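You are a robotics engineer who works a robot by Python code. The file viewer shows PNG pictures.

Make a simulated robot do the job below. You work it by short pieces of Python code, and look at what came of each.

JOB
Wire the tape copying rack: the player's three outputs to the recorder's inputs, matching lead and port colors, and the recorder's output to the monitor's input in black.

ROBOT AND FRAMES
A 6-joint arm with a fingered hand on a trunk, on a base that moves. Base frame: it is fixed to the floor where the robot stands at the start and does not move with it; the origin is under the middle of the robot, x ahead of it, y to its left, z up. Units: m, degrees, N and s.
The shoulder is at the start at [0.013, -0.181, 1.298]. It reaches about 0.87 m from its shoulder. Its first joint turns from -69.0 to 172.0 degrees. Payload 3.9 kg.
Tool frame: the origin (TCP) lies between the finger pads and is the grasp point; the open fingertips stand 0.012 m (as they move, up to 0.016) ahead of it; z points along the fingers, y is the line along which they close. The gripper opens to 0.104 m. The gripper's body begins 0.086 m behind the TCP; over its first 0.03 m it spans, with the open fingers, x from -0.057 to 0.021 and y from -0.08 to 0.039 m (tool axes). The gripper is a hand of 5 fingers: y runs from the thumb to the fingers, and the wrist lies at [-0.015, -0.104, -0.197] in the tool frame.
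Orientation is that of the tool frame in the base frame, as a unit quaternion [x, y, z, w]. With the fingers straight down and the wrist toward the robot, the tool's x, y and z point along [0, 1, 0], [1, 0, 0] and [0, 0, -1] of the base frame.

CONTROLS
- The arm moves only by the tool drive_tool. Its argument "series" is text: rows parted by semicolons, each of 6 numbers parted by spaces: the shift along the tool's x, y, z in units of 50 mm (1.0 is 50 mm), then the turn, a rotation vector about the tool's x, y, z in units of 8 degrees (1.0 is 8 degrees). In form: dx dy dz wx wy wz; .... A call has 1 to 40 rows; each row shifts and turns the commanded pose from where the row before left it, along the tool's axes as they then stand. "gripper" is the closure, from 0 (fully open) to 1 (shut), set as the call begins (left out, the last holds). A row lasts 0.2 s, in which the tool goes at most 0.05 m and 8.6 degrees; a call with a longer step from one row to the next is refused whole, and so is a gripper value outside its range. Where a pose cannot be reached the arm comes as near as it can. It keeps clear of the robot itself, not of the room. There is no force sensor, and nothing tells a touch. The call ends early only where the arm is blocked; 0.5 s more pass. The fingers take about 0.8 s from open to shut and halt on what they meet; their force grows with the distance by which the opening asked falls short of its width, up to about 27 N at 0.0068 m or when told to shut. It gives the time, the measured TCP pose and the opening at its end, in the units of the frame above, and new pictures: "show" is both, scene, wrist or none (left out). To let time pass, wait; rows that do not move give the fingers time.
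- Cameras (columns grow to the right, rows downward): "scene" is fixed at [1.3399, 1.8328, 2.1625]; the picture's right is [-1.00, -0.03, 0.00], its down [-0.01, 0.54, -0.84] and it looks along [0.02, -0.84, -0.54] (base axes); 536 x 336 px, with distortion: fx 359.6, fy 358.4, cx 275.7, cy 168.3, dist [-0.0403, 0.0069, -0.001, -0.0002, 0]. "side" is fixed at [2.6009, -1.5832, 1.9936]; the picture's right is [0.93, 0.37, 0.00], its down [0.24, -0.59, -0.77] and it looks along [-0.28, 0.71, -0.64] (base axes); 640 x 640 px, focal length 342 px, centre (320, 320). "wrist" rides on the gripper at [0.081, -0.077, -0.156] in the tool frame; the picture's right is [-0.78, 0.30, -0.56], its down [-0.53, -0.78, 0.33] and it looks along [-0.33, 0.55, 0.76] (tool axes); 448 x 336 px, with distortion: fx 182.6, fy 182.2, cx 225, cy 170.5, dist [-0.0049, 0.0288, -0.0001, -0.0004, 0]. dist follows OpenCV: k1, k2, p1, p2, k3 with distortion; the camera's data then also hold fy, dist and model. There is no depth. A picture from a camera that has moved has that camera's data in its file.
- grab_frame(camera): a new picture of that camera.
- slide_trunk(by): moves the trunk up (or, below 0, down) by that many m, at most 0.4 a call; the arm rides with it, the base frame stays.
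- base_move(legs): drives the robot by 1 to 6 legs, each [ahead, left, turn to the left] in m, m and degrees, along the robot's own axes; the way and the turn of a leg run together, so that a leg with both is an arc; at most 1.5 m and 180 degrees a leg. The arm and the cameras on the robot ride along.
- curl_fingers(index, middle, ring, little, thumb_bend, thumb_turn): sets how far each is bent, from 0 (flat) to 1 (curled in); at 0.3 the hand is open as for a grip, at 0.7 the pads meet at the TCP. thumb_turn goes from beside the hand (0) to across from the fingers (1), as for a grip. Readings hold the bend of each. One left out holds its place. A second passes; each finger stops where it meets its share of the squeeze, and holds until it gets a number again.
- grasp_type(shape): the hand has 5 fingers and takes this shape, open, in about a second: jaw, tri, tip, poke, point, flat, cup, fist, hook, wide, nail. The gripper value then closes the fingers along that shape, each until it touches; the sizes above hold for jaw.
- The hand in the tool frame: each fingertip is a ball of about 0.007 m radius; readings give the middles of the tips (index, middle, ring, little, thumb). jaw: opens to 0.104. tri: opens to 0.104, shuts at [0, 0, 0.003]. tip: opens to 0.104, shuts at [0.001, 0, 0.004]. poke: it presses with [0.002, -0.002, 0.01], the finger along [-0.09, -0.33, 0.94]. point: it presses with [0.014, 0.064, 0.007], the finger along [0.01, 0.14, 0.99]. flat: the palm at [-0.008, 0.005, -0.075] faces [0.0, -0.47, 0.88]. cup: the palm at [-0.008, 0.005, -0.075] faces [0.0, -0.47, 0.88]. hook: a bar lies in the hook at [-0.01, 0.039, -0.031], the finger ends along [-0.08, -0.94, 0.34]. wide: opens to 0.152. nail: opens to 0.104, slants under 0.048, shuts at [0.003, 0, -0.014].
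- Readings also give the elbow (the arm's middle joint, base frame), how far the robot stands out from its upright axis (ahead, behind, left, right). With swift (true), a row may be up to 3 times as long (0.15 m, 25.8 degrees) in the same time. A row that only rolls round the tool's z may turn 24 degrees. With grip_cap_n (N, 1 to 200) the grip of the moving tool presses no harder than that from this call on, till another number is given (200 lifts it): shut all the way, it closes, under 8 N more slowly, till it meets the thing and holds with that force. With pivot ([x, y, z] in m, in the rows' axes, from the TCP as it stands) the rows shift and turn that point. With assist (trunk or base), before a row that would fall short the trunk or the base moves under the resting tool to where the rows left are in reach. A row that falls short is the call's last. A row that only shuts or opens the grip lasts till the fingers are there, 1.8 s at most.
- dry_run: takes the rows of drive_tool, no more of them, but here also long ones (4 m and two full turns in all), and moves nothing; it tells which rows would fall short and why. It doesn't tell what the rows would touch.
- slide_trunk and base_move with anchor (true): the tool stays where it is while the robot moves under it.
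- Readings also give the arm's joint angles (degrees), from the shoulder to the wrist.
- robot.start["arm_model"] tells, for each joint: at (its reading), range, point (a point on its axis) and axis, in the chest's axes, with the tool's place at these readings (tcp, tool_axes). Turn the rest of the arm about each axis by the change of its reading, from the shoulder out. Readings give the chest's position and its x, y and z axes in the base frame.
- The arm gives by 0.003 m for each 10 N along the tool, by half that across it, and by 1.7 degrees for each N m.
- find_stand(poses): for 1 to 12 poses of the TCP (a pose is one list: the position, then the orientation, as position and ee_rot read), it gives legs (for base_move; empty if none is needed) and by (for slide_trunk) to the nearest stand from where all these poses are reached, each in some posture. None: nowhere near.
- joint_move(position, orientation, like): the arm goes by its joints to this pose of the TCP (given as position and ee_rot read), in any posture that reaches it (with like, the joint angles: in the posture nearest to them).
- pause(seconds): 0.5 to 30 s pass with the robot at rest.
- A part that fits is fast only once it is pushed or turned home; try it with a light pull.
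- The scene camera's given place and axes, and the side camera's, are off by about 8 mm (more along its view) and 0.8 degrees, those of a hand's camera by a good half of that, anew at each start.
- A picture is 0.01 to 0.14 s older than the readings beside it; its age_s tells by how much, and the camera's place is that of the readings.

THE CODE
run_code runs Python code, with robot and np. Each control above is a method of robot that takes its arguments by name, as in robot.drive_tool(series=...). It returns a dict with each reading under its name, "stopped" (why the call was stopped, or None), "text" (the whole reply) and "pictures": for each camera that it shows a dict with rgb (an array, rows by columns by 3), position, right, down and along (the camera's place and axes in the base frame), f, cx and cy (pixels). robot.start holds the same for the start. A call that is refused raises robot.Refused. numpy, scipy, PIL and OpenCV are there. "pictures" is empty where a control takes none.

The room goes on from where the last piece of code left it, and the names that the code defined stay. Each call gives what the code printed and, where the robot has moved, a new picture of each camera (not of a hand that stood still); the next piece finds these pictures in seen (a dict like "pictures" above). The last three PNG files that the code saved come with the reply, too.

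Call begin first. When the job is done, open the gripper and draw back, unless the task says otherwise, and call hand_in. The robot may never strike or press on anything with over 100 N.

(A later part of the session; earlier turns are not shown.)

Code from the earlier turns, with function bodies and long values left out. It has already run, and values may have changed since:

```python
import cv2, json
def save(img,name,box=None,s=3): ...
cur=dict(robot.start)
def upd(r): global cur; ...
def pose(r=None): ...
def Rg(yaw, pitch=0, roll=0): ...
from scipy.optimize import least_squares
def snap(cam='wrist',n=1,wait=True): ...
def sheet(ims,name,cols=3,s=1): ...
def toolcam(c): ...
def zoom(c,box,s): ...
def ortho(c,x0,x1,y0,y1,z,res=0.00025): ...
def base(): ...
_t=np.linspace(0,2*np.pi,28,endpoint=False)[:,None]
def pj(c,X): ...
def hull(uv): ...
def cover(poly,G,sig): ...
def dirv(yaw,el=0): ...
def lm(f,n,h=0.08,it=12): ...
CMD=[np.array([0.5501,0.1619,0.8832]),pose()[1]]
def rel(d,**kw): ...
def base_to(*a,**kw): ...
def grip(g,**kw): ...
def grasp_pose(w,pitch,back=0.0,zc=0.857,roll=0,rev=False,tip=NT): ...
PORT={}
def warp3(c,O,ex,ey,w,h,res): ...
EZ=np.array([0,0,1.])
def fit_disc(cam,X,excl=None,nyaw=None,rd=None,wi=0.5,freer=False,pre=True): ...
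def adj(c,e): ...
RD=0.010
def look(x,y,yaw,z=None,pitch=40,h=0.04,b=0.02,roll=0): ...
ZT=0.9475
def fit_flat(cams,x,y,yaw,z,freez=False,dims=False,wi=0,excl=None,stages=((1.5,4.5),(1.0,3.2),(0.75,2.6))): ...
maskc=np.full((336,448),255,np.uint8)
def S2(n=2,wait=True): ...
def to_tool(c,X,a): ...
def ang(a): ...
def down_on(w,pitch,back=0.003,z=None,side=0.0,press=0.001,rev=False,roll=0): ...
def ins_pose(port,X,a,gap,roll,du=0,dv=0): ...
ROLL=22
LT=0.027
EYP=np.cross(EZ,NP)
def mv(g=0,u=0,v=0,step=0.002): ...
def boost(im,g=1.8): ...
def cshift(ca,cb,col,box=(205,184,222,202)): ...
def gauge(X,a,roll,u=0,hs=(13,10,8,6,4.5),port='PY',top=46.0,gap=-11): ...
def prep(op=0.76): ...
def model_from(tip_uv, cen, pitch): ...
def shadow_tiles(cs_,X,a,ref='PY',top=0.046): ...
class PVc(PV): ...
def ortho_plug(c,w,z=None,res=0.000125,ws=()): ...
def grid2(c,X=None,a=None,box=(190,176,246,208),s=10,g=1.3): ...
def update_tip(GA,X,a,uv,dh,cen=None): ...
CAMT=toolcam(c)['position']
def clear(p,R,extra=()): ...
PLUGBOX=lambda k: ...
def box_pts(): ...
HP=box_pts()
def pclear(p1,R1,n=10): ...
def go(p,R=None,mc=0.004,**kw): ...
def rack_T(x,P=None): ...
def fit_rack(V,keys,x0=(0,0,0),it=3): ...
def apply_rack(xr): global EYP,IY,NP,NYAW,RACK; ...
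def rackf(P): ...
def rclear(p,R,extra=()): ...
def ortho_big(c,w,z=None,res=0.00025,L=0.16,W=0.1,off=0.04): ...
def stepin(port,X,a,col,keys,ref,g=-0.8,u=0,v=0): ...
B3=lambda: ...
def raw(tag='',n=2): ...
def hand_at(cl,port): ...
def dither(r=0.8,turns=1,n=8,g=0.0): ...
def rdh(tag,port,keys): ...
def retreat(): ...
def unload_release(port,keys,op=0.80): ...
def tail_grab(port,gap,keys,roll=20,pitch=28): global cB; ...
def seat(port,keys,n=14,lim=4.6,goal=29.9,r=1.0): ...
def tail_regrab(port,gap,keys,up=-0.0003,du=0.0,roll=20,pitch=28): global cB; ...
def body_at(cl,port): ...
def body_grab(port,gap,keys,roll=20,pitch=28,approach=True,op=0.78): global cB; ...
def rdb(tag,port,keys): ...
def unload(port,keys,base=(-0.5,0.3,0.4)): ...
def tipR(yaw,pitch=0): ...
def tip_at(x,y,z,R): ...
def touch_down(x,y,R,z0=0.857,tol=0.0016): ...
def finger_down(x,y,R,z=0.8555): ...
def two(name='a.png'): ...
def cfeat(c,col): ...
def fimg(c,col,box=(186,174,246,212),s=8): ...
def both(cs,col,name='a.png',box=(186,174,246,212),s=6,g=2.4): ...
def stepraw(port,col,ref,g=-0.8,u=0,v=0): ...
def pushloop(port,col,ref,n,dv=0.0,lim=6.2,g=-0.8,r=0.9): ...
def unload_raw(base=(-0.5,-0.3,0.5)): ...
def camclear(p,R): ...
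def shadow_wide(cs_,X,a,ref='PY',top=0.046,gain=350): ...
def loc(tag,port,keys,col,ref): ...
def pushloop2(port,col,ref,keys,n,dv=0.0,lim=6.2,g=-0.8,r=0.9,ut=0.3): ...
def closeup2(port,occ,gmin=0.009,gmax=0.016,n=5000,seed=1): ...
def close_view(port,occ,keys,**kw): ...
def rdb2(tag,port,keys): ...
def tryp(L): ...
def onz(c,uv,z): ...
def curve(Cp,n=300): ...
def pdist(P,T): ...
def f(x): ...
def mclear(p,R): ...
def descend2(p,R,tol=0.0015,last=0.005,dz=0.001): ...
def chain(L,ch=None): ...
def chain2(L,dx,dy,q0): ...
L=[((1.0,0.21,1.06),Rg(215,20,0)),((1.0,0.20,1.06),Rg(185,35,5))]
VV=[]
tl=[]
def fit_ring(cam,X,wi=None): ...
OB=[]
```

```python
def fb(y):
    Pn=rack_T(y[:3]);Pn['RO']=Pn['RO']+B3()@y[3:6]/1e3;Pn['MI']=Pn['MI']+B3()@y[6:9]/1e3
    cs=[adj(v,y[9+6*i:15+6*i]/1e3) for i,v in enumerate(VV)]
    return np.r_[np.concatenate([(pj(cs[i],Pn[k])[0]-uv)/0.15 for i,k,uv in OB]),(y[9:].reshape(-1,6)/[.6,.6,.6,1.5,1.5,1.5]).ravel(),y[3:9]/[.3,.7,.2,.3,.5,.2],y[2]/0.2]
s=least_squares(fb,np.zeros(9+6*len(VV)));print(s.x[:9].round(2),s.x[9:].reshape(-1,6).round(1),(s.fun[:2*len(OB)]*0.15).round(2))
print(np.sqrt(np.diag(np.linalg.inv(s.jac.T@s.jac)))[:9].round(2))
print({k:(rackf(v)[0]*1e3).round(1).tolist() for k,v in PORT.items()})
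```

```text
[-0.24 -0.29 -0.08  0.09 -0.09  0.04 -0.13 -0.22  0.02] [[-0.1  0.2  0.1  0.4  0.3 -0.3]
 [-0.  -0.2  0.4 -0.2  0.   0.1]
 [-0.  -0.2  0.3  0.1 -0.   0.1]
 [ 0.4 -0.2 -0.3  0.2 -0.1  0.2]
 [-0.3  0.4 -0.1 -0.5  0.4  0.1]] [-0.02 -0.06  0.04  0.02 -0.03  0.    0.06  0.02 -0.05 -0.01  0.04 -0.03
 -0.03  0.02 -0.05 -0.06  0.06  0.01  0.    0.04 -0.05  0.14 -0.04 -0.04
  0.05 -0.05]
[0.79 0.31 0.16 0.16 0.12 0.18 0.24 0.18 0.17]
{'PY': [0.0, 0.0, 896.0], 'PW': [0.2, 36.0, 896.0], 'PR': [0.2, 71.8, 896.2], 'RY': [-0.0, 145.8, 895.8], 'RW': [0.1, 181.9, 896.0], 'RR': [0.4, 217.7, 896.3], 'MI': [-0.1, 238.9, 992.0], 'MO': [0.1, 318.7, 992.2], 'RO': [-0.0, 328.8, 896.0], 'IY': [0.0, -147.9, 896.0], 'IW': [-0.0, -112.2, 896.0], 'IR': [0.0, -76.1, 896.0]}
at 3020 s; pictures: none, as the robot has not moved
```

```python
y=s.x;apply_rack(y[:3]);PORT['RO']=PORT['RO']+B3()@y[3:6]/1e3;PORT['MI']=PORT['MI']+B3()@y[6:9]/1e3
go(np.array((1.02,0.49,1.06)),Rg(180,38,5),step=0.02,astep=4)
base_to(1.55,-0.28,180);base_to(1.43,-0.28,180);print(base(),pose()[0])
prep(0.76)
look(0.807,0.163,177,z=ZT,pitch=30,h=0.025,b=0.035);c=S2(4,False)
save(np.vstack([boost(zoom(c,(130,130,270,235),6),1.4)[:600,:800],cv2.resize(boost(ortho(c,0.76,0.88,0.12,0.21,ZT,res=0.00015),1.5),(800,600))]),'a.png',s=1)
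```

```text
-2.7595727945411346 {'PY': [0.9145, 0.1786, 0.896], 'PW': [0.9164, 0.2146, 0.896], 'PR': [0.9181, 0.2503, 0.8962], 'RY': [0.9215, 0.3243, 0.8958], 'RW': [0.9234, 0.3603, 0.896], 'RR': [0.9253, 0.396, 0.8963], 'MI': [0.9259, 0.4173, 0.992], 'MO': [0.9299, 0.4969, 0.9922], 'RO': [0.9303, 0.507, 0.896], 'IY': [0.9074, 0.0309, 0.896], 'IW': [0.9091, 0.0666, 0.896], 'IR': [0.9108, 0.1026, 0.896]}
base [1.5531, -0.28, -179.8] tcp [1.0117, 0.1592, 1.0594]
base [1.4286, -0.2788, -179.9] tcp [0.8856, 0.1581, 1.0592]
[   1.4286   -0.2788 -179.9   ] [0.887  0.1573 1.0611]
at 3031 s; pictures: scene, wrist, side, a.png
```

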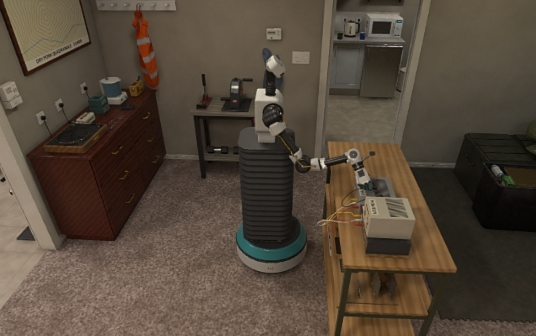

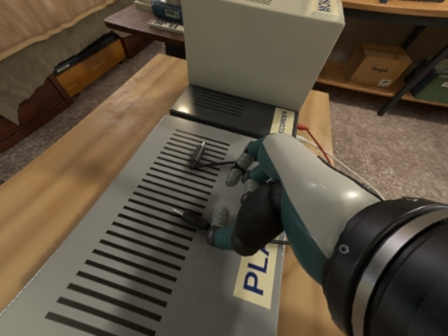

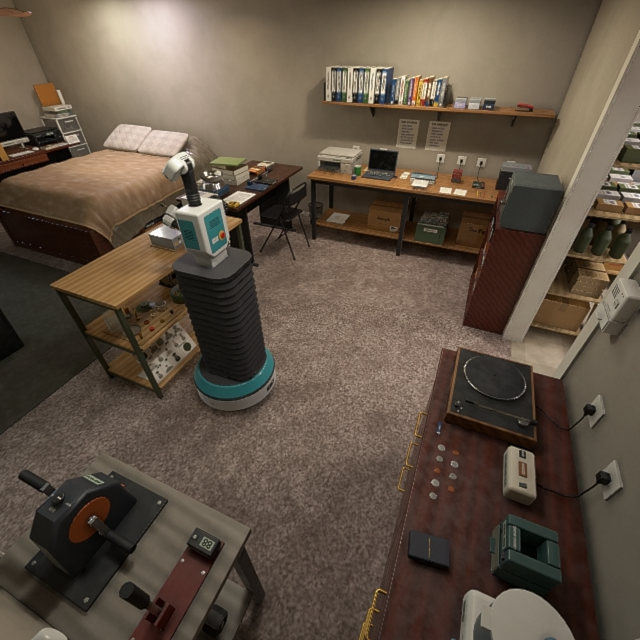

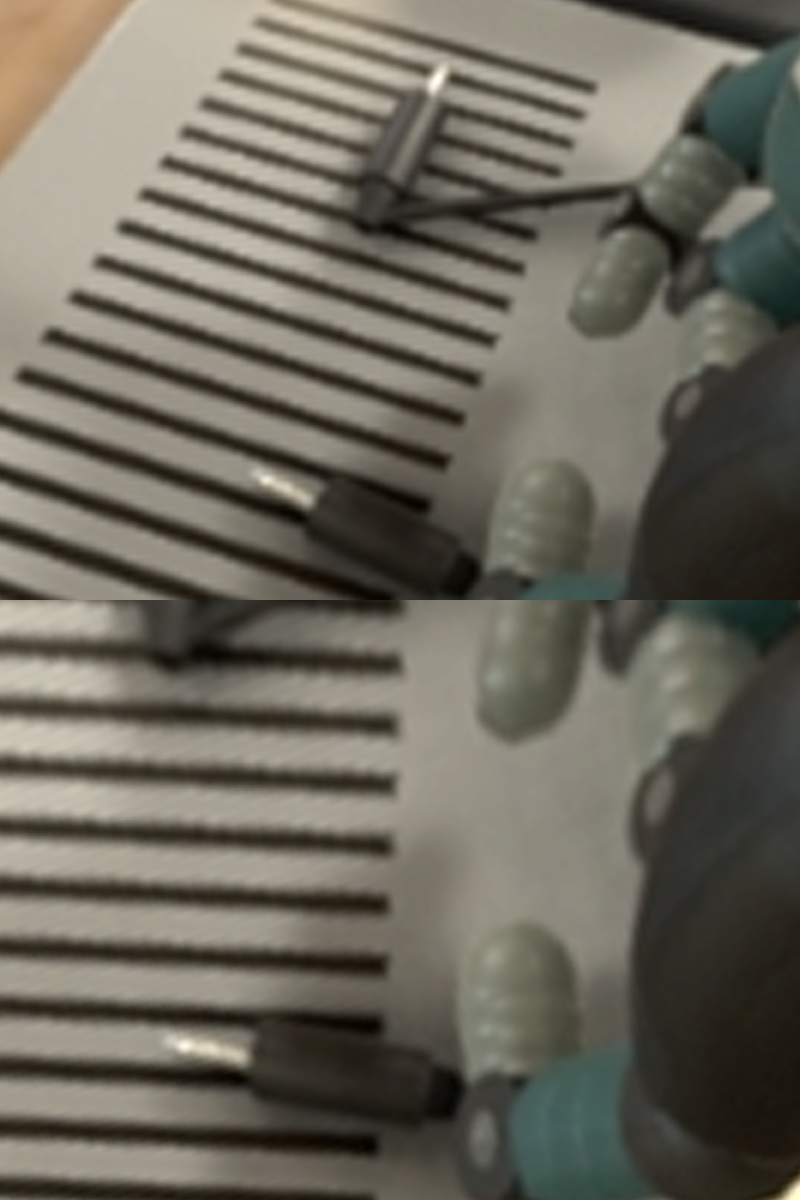

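```python
look(0.811,0.139,171,z=ZT,pitch=30,h=0.022,b=0.04);c=S2(4,False)
w0=np.array([811,138.8,170.5]);w2=fit_flat([c],0.811,0.1388,170.5,ZT,stages=((1.0,2.5),(0.75,2.0)))[:3];print(w2)
save(np.vstack([cv2.resize(ortho_plug(c,w0,ZT,ws=(w2,)),None,fx=1.6,fy=1.6,interpolation=cv2.INTER_CUBIC),cv2.resize(boost(warp3(c,np.r_[w0[:2]/1e3,ZT],-dirv(w0[2]),-np.cross(EZ,dirv(w0[2])),0.07,0.04,0.000125)[:320,:560],1.6),None,fx=1.6,fy=1.6,interpolation=cv2.INTER_CUBIC)]),'a.png',s=1)
```

```text
[805.8466 141.0083 175.5821]
at 3033 s; pictures: scene, wrist, side, a.png
```

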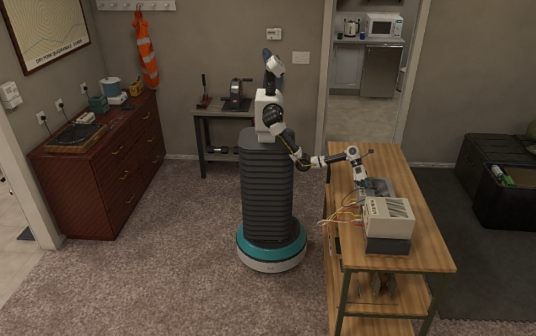

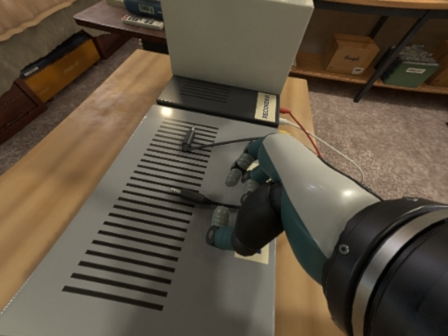

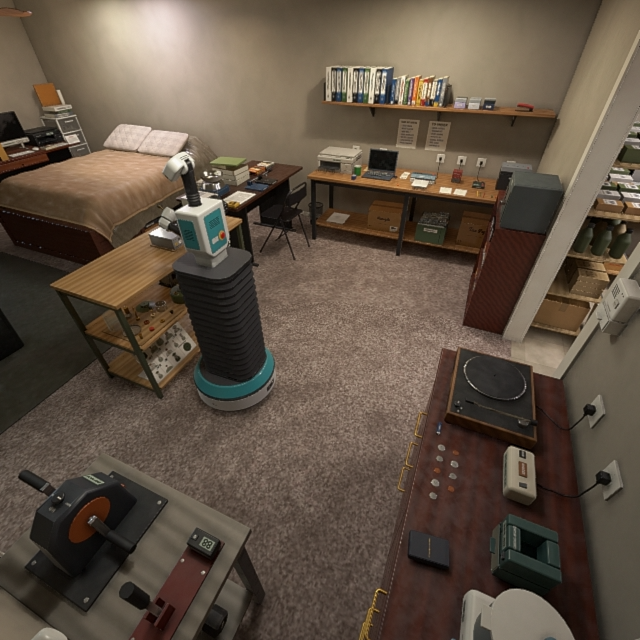

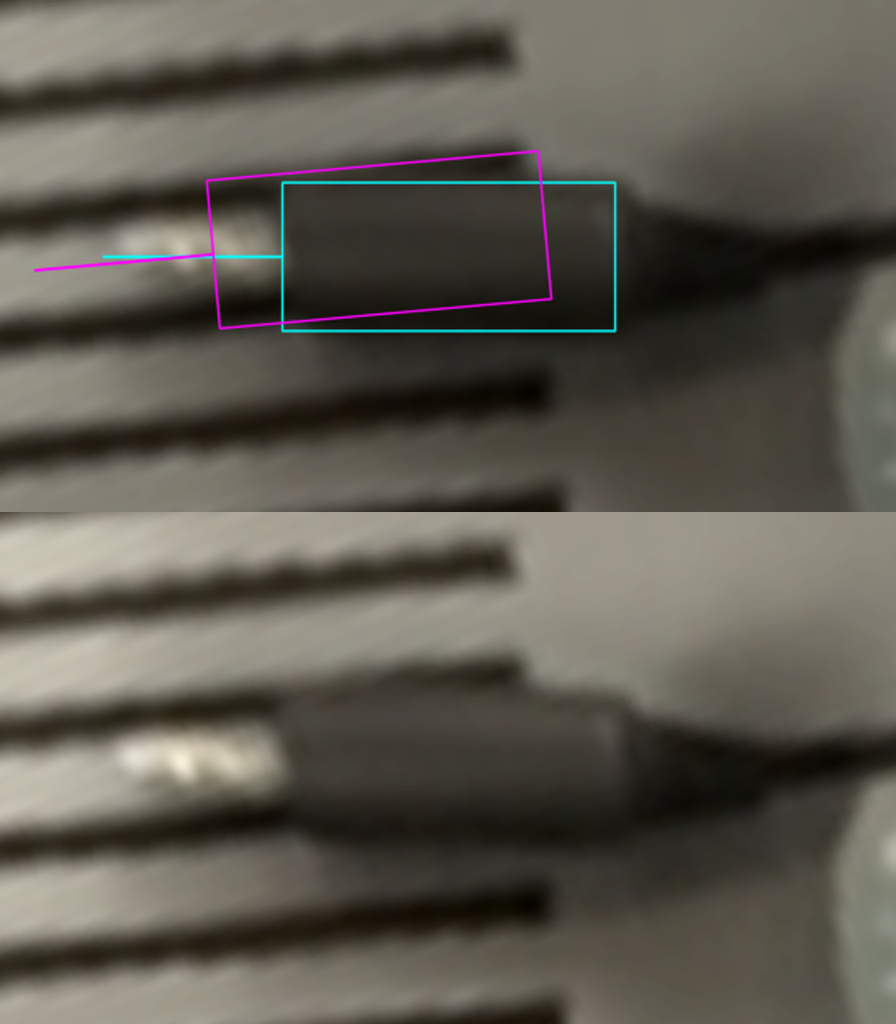

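```python
w=np.array([811.7,139.2,169.5])
p,R=grasp_pose(w,30,zc=ZT+0.0018,back=0.006);print(round(rclear(p,R),4));chain([(p+[0,0,0.02],R),(p,R)])
import re
_go=go
def go_(p,R=None,mc=-0.003,**kw): return _go(p,R,mc=mc,**kw)
go=go_
try: c,dz=down_on(w,30,back=0.006,z=ZT,side=0.0002)
finally: go=_go
save(boost(zoom(c,(186,170,256,220),12),1.8),'a.png',s=1)
```

```text
-0.0106
[0.812 0.14  0.955] (array([ 39.,   9.,   0.,  68., -33., -83., 104.]), np.float64(0.116)) 28.69 0.009
[0.812 0.14  0.935] (array([ 38.,   9.,   0.,  66., -34., -81., 106.]), np.float64(0.113)) 31.74 -0.011
down, err 0.0014
pitch 30 tip z above axis 0.0032
at 3038 s; pictures: scene, wrist, side, a.png
```

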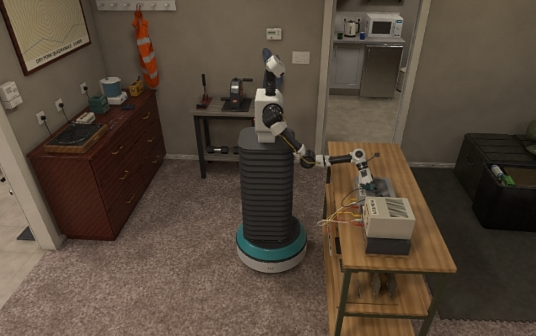

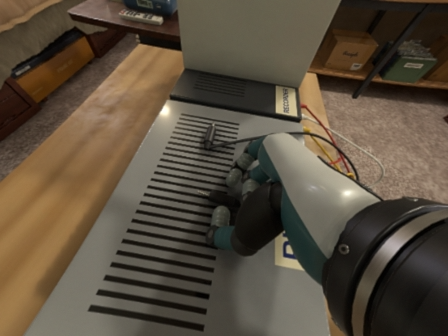

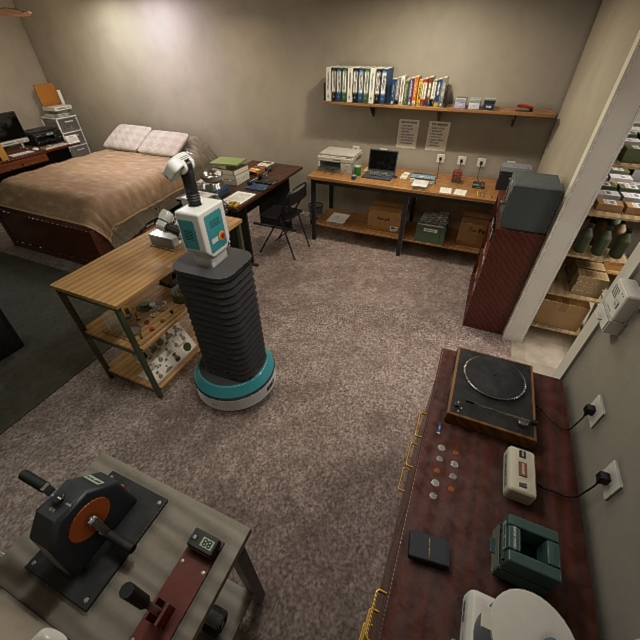

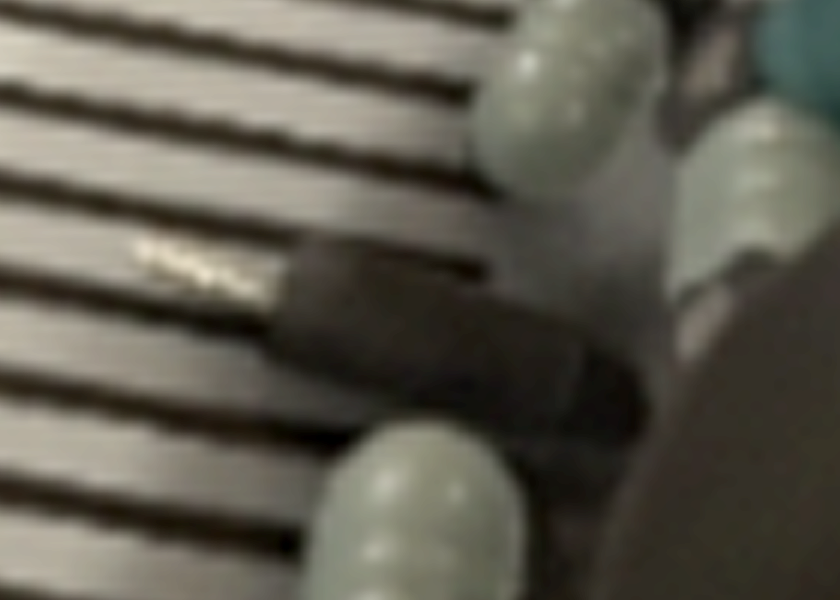

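```python
def close3(lift=0.012):
    c0=S2(3);grip(1.0,grip_cap_n=5);upd(robot.pause(seconds=1));c1=S2(3);w1=cur['gripper_width']
    rel([0,0,lift]);upd(robot.pause(seconds=1));c2=S2(4);print('width',w1,cur['gripper_width'],cur['fingertips'][0],cur['fingertips'][4])
    return c0,c1,c2
cs=close3()
X0,a0=to_tool(cs[0],np.r_[w[:2]/1e3,ZT],dirv(w[2]));print(X0*1e3,ang(a0))
sheet([boost(zoom(x,(190,178,246,212),10),1.8) for x in cs],'a.png',2)
```

```text
width 0.0055 0.0051 [0.0033, 0.0093, -0.013] [0.003, -0.0128, -0.0154]
[ 6.1883 -1.6158 -9.1861] (np.float64(30.11), np.float64(-0.12))
at 3043 s; pictures: scene, wrist, side, a.png
```

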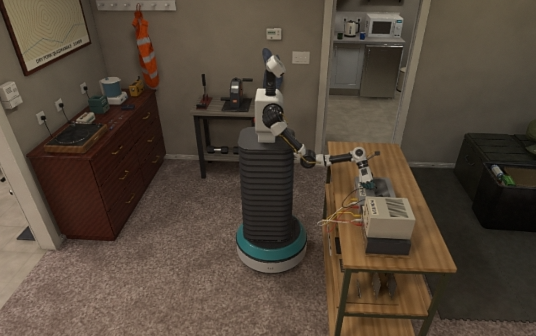

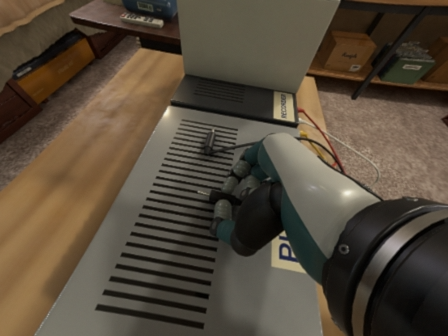

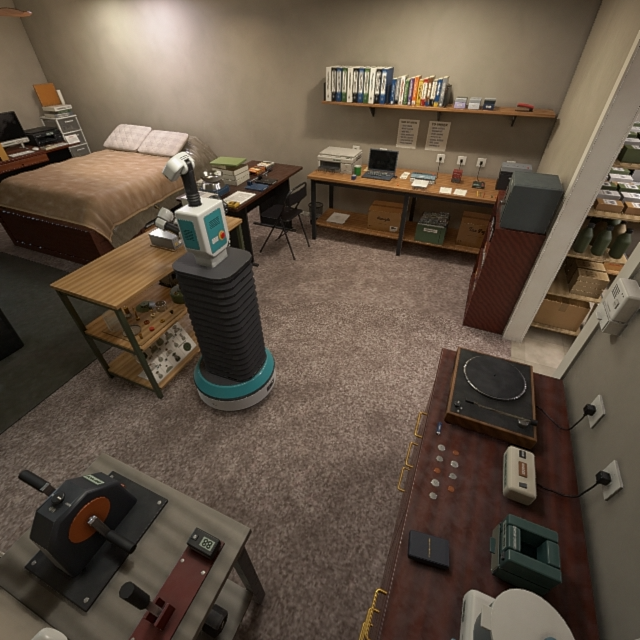

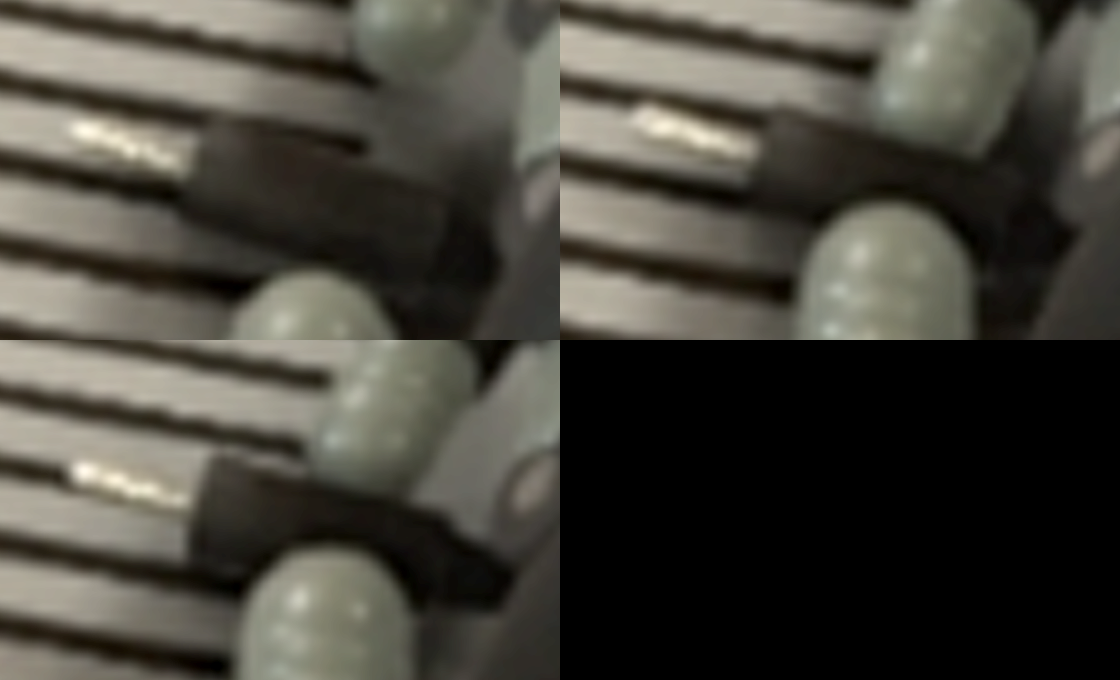

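```python
grip(1.0,grip_cap_n=7);upd(robot.pause(seconds=0.7));print(cur['gripper_width'])
rel([0,0,0.02]);rel([0.03,0.02,0],step=0.008)
base_to(1.47,-0.28,180);print(base(),pose()[0],cur['gripper_width'])
p,R=ins_pose('PY',X0,a0,-0.010,ROLL,dv=0.046+0.028);go(p,R,step=0.006,astep=2.5)
c=S2(5);print(cur['gripper_width'],cur['fingertips'][0],cur['fingertips'][4])
save(np.vstack([grid2(c,None,None,box=(190,178,246,208),s=16,g=1.4),grid2(c,X0,a0,box=(190,178,246,208),s=16,g=2.2)]),'a.png',s=1)
```

```text
0.0051
base [1.4662, -0.2777, -180.0] tcp [0.8827, 0.1587, 0.9661]
[   1.4661   -0.2777 -180.    ] [0.8827 0.1585 0.966 ] 0.0051
0.0051 [0.0033, 0.0093, -0.013] [0.003, -0.0128, -0.0154]
at 3052 s; pictures: scene, wrist, side, a.png
```

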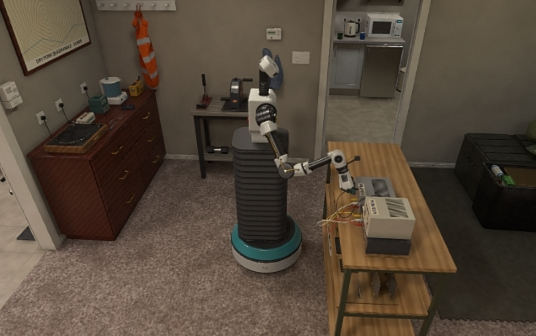

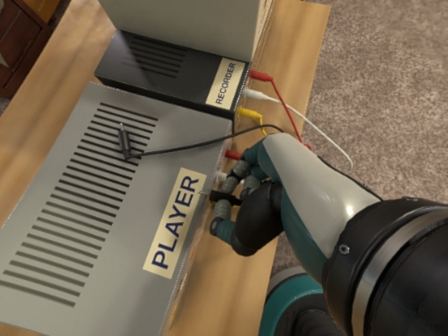

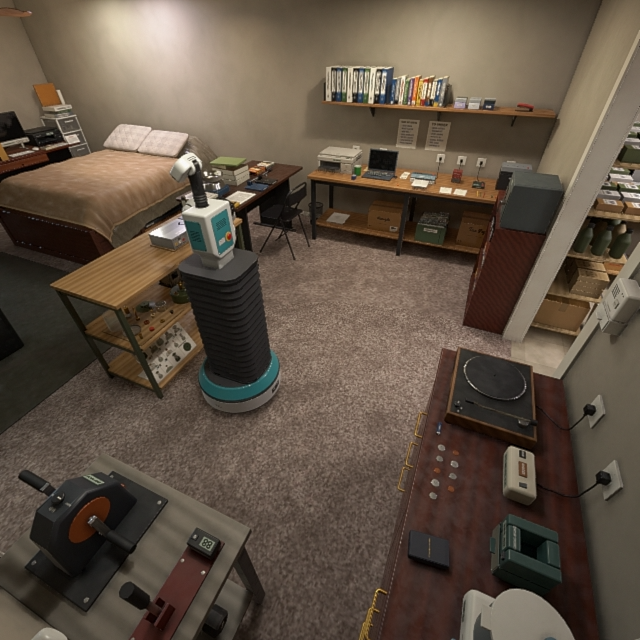

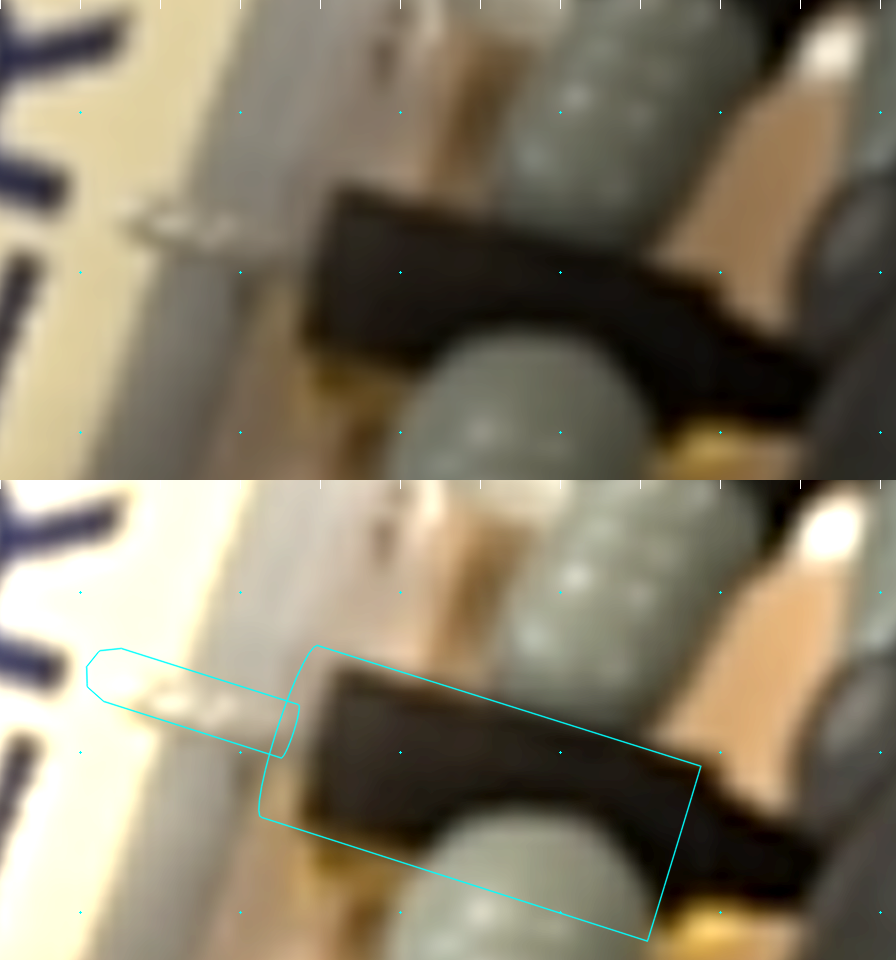

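```python
tc=toolcam(c);print(pj(tc,X0),pj(tc,X0+a0*LT),pj(tc,X0+a0*0.013))
cen=X0-a0*0.0013+np.array([0,0.0003,0]);print(pj(tc,cen))
XT,aT=model_from((196.9,191.3),cen,30)
GA=gauge(XT,aT,ROLL,hs=(12,10,8,7,6,5),gap=-10)
tl=shadow_tiles(GA,XT,aT)
save(np.vstack([cv2.resize(np.hstack(tl),None,fx=1.5,fy=1.5,interpolation=cv2.INTER_CUBIC)[:,:1600],cv2.resize(np.hstack([grid2(GA[-1],XT,aT,box=(190,178,246,208),s=14,g=1.6),grid2(GA[-1],None,None,box=(190,178,246,208),s=14,g=1.3)]),(1600,428))]),'a.png',s=1)
```

```text
[[220.0226 197.4664]] [[195.3867 189.6369]] [[208.0835 193.6724]]
[[221.3127 197.5973]]
len 26.149063304816966 (np.float64(30.0), np.float64(-3.63))
at 3059 s; pictures: scene, wrist, side, a.png
```

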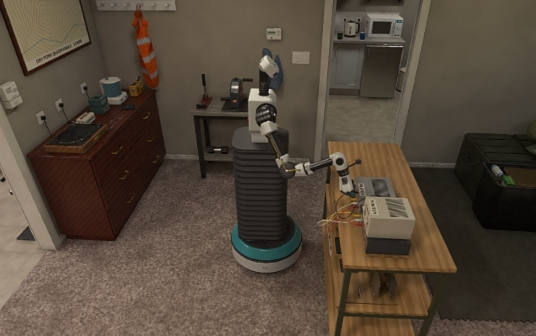

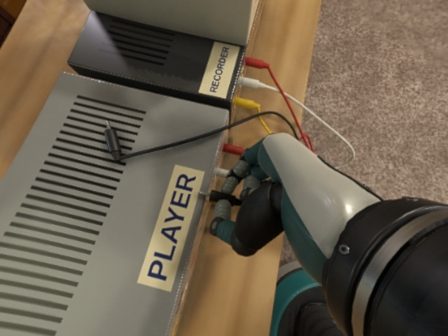

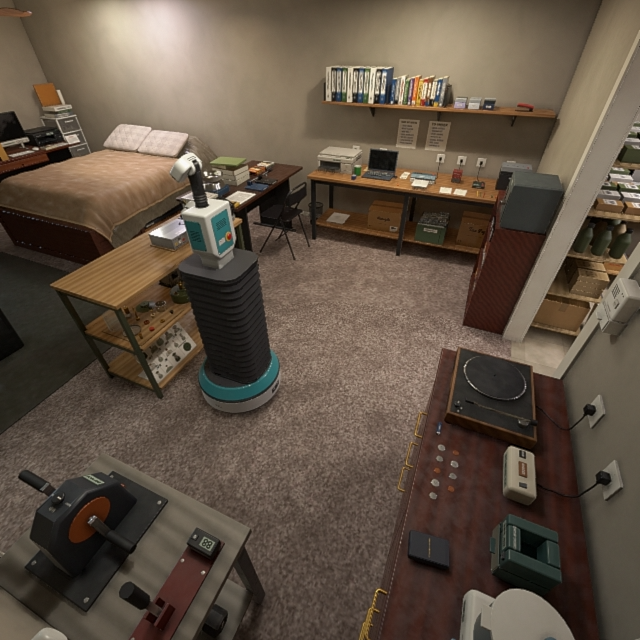

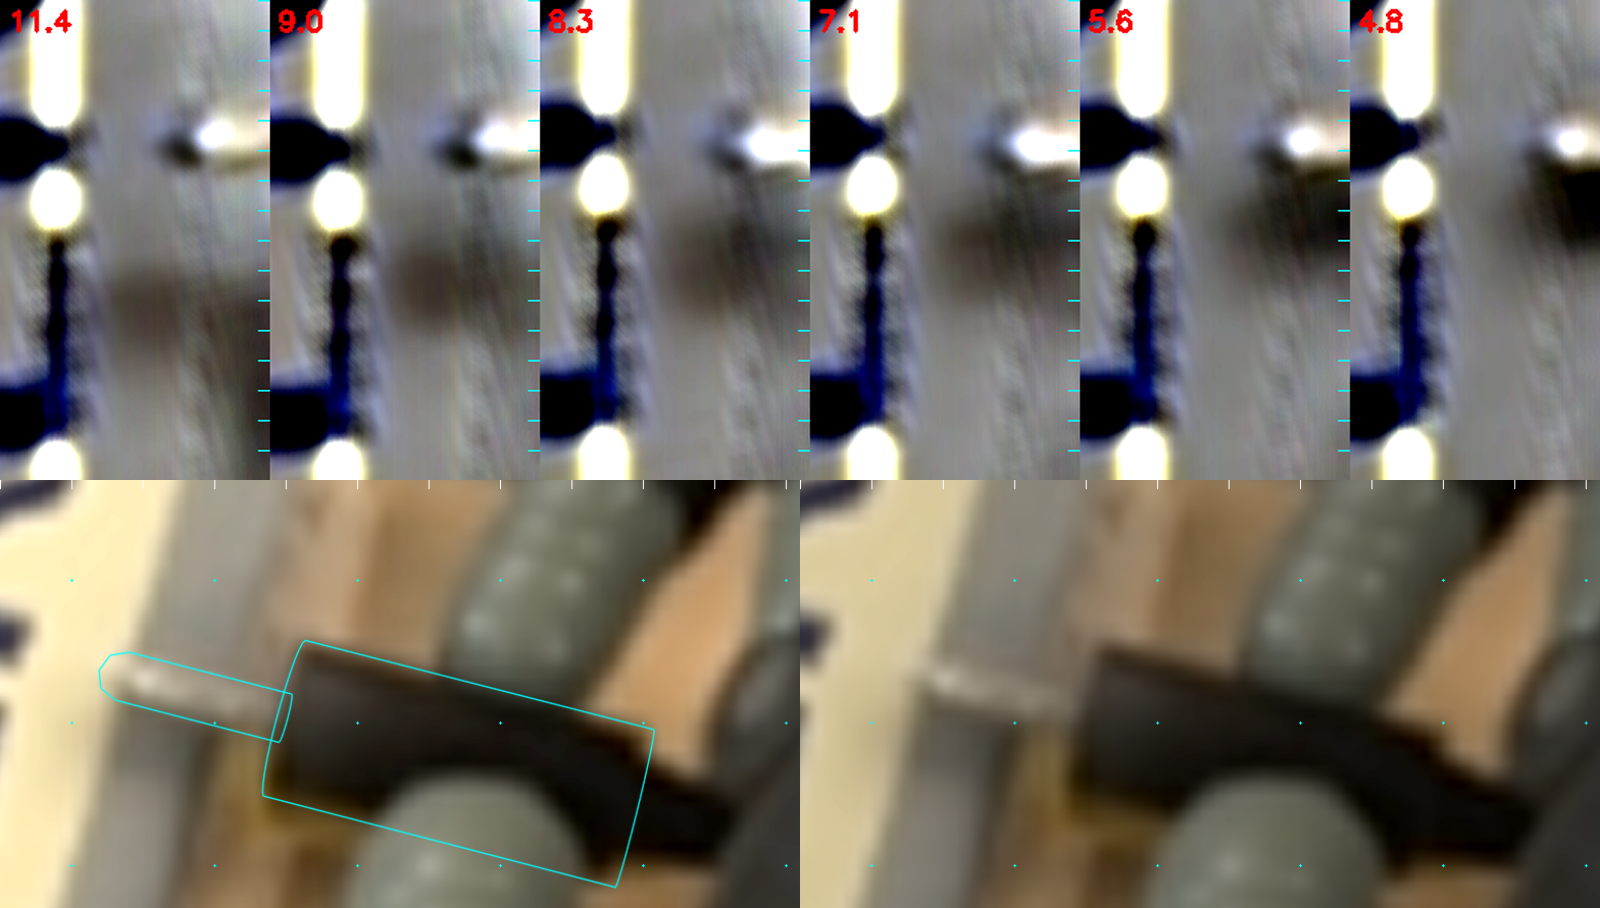

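```python
X,a=update_tip(GA,XT,aT,(197.2,191.55),-0.6,cen+np.array([0,-0.0003,0]))
refg=GA[-1]
rel([0,0,0.014]);mv(35,0,10);mv(35,0,10)
print(CMD[0])
base_to(1.48,-0.10,180);c1=S2(2);s1=snap('scene',2,False)
base_to(1.48,0.047,180);c2=S2(4);print(base(),pose()[0],cur['gripper_width'])
sheet([cv2.resize(boost(x['rgb'],1.3),None,fx=1.8,fy=1.8,interpolation=cv2.INTER_CUBIC) for x in (c1,c2)],'a.png',2)
```

```text
tip [27.1344 -2.8556  3.6032] len 25.87133112045215 (np.float64(31.34), np.float64(-2.75))
[0.9999 0.1716 0.9702]
base [1.4781, -0.1079, -179.9] tcp [1.0142, 0.3455, 0.9697]
base [1.4803, 0.0492, 179.8] tcp [1.0188, 0.5053, 0.9681]
[  1.4803   0.0491 179.8   ] [1.016  0.5038 0.9696] 0.0051
at 3076 s; pictures: scene, wrist, side, a.png
```

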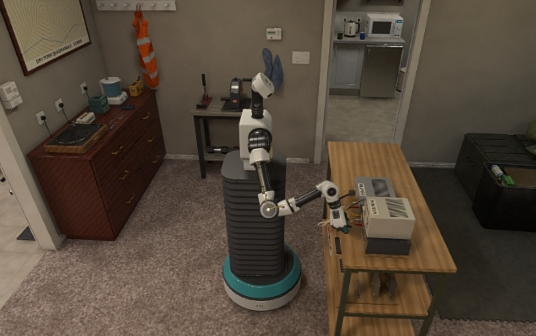

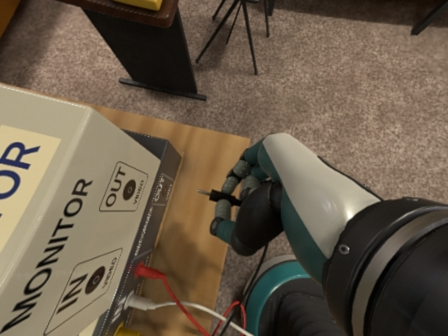

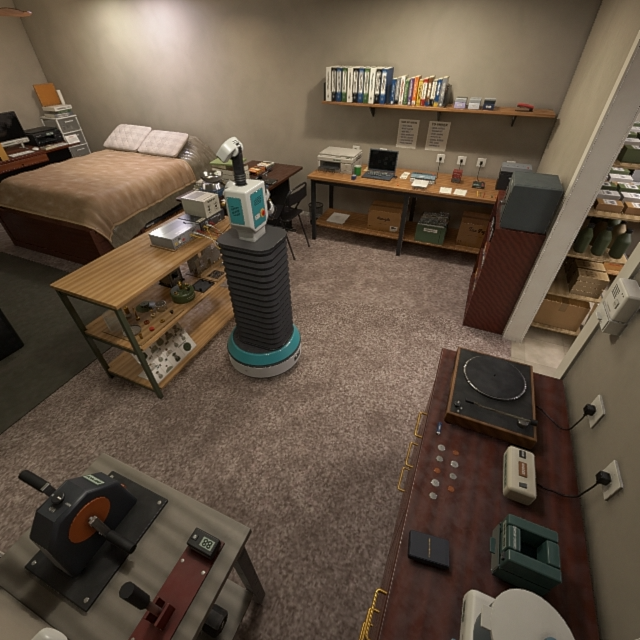

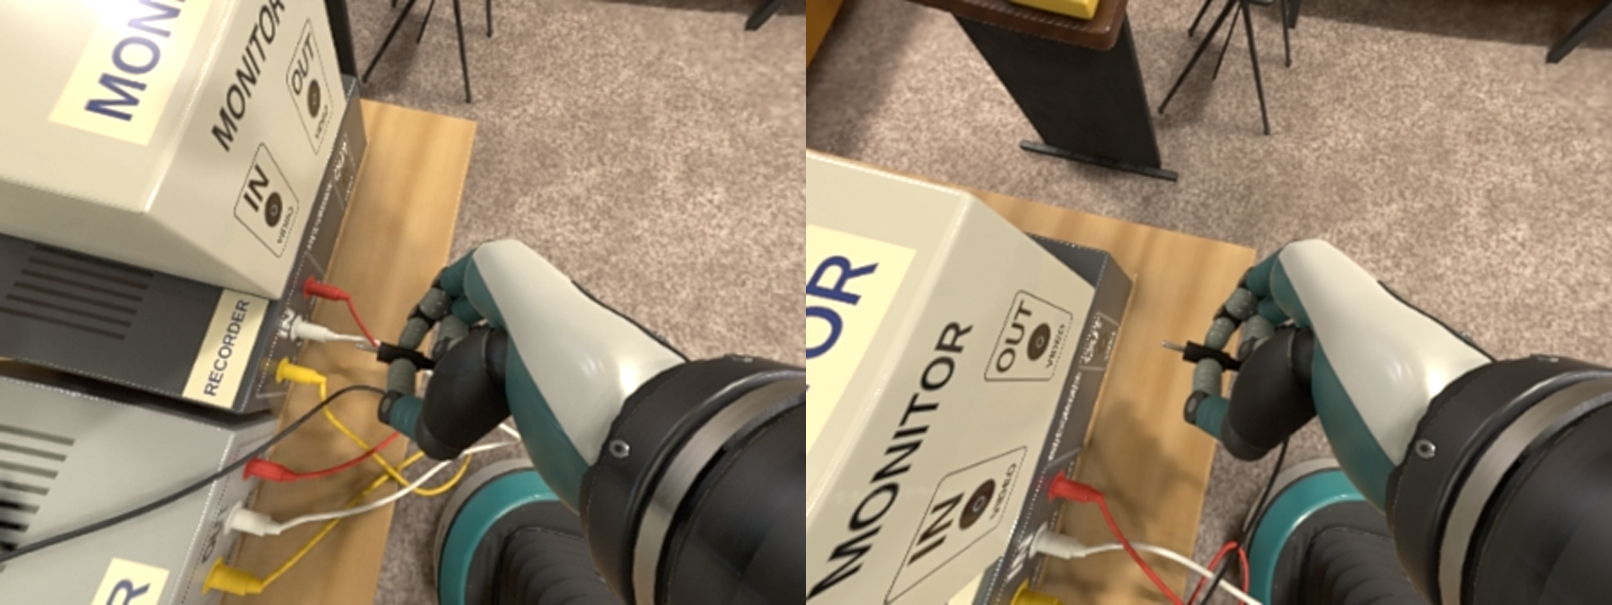

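```python
_cf=cfeat
def cfeat(c,col):
    if col!='K': return _cf(c,col)
    g=cv2.GaussianBlur(c['rgb'].astype(np.float32).mean(2),(0,0),0.4)
    k=np.percentile(g[192:199,212:222],60)
    return np.clip((g-k)/(k+12),0.1,0.8)
BOX=(203,184,222,201)
print(cshift(refg,c2,'K',BOX))
p,R=ins_pose('RO',X,a,0.025,ROLL,dv=0.004);print(round(rclear(p,R),3),camclear(p,R)[0]);go(p,R,step=0.008,astep=2.5)
p,R=ins_pose('RO',X,a,0.012,ROLL);go(p,R,step=0.004);c3=S2(4);print(cshift(refg,c3,'K',BOX))
s_=snap('scene',3,False)
save(np.vstack([np.hstack([grid2(x,X,a,box=(180,176,246,210),s=8,g=1.8) for x in (refg,c2,c3)]),np.hstack([fimg(x,'K',(180,176,246,210),8) for x in (refg,c2,c3)]),cv2.resize(boost(zoom(s_,(310,170,420,240),8),1.3),(1584,1008))[100:700]]),'a.png',s=1)
```

```text
[0.272 0.496]
0.037 0.061724192598400666
[-0.428  0.396]
at 3082 s; pictures: scene, wrist, side, a.png
```

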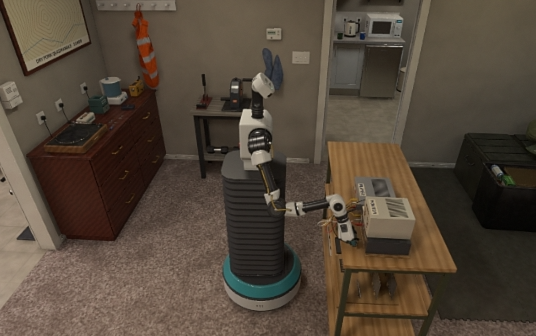

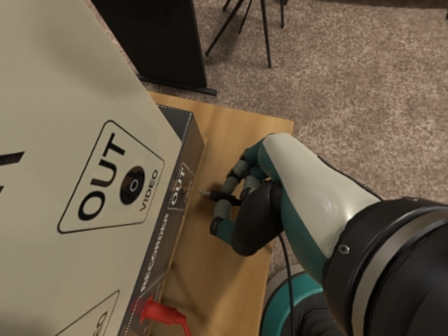

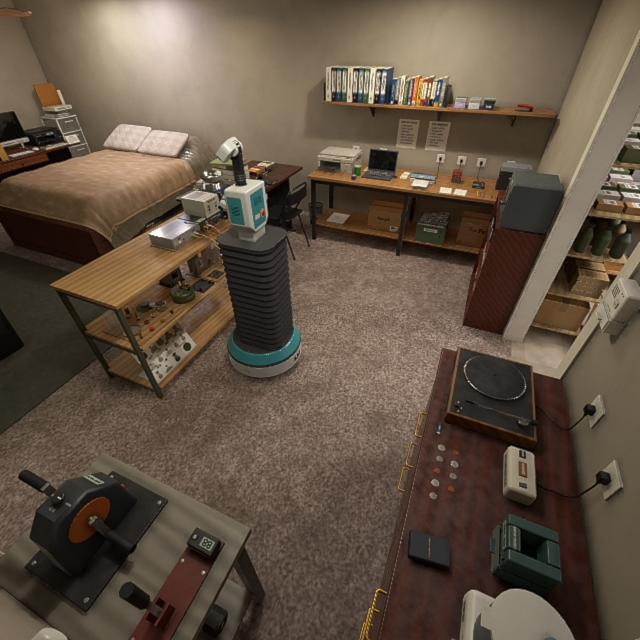

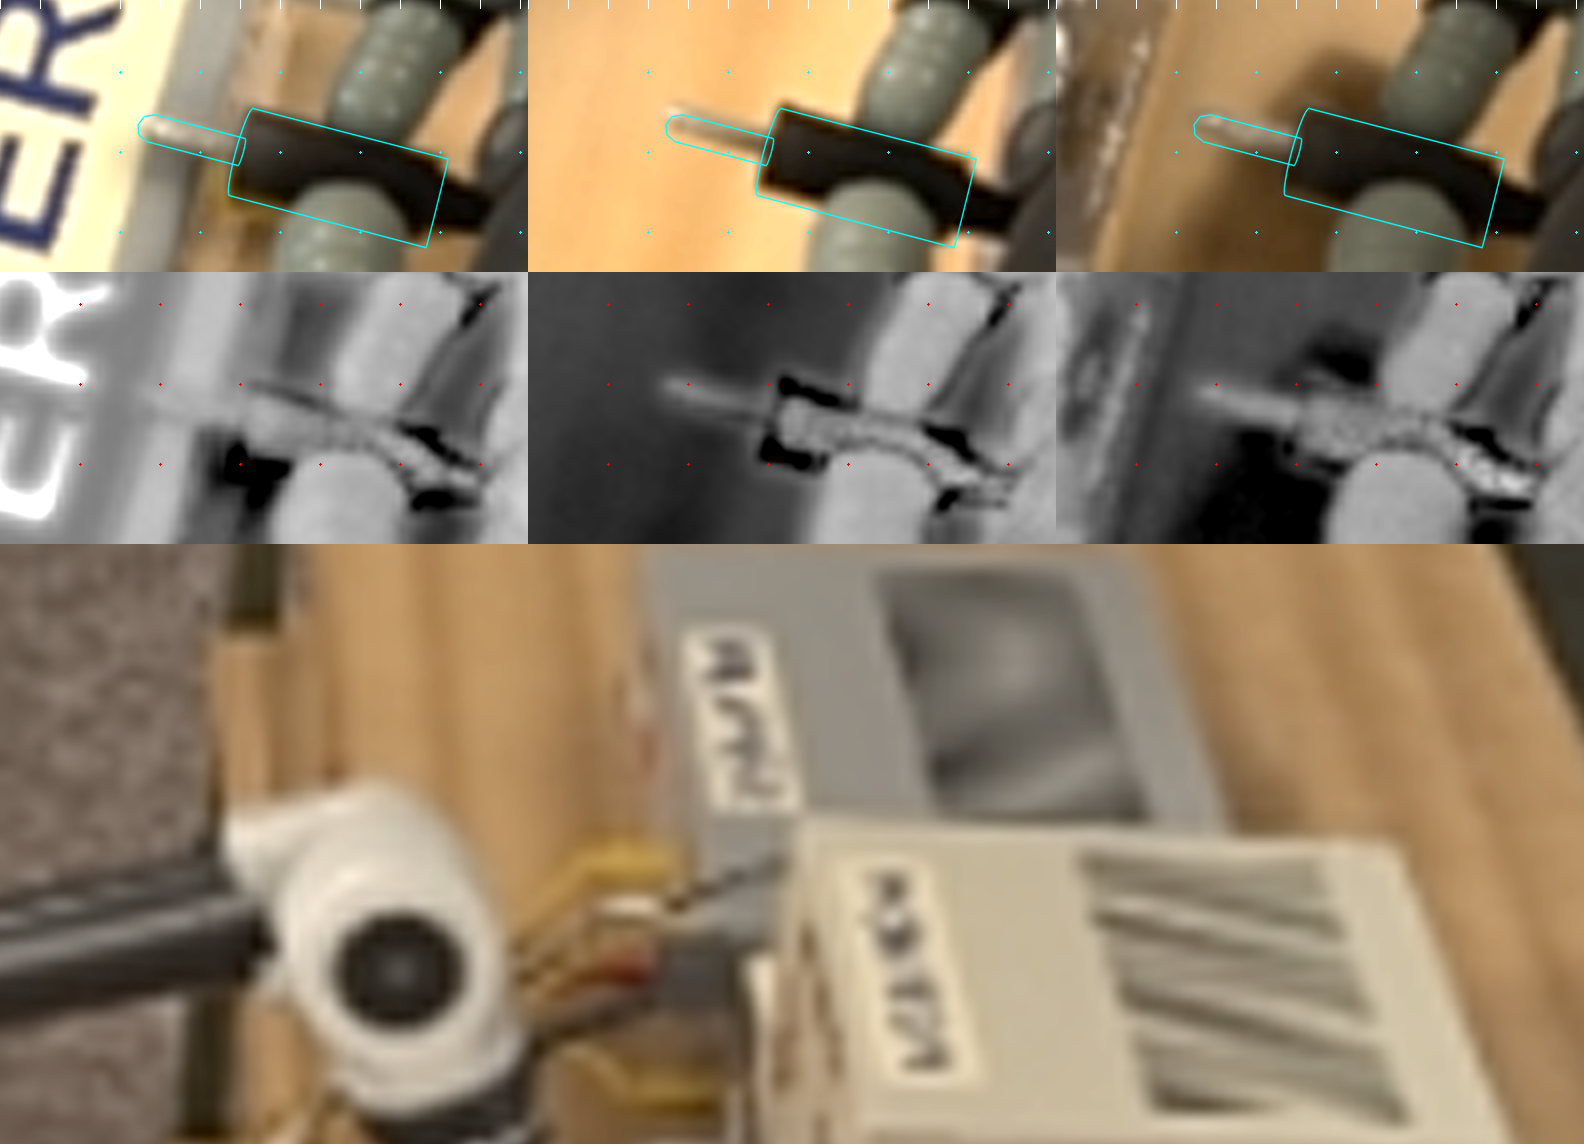

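```python
def edge_prof(c,us,v0,v1,up=True):
    g=c['rgb'].astype(float).mean(2);out=[]
    for u in us:
        vv=int(v0+(u-210)*0.27);col=g[vv-5:vv+6,u];dark=col[-3:].mean() if up else col[:3].mean();br=col[:2].mean() if up else col[-2:].mean()
        f=(col-dark)/(br-dark);s=np.clip(f,-0.2,1.2).sum()
        out.append(vv-5-0.5+s if up else vv+5+0.5-s)
    return np.round(out,2)
for x in (GA[0],GA[2],refg,c1,c2,c3): print(edge_prof(x,[213,215,217,219],189,0),edge_prof(x,[230,231,232],190,0),edge_prof(x,[237,238],192,0))
save(np.vstack([grid2(x,X,a,box=(192,183,246,207),s=20,g=1.6) for x in (GA[0],c2,c3)]),'a.png',s=1)
```

```text
[189.58 189.57 191.37 191.62] [193.32 194.97 196.05] [198.02 198.44]
[189.44 189.55 191.25 191.71] [193.31 194.98 196.16] [198.03 198.38]
[189.57 189.68 190.99 191.46] [193.39 194.97 196.08] [198.02 198.39]
[189.53 190.27 190.81 191.2 ] [193.88 195.64 196.34] [197.94 198.76]
[189.11 189.97 190.55 191.19] [193.89 195.81 196.6 ] [198.53 198.75]
[188.34 189.15 188.93 190.27] [193.8  195.74 196.4 ] [198.7  198.96]
at 3082 s; pictures: a.png
```

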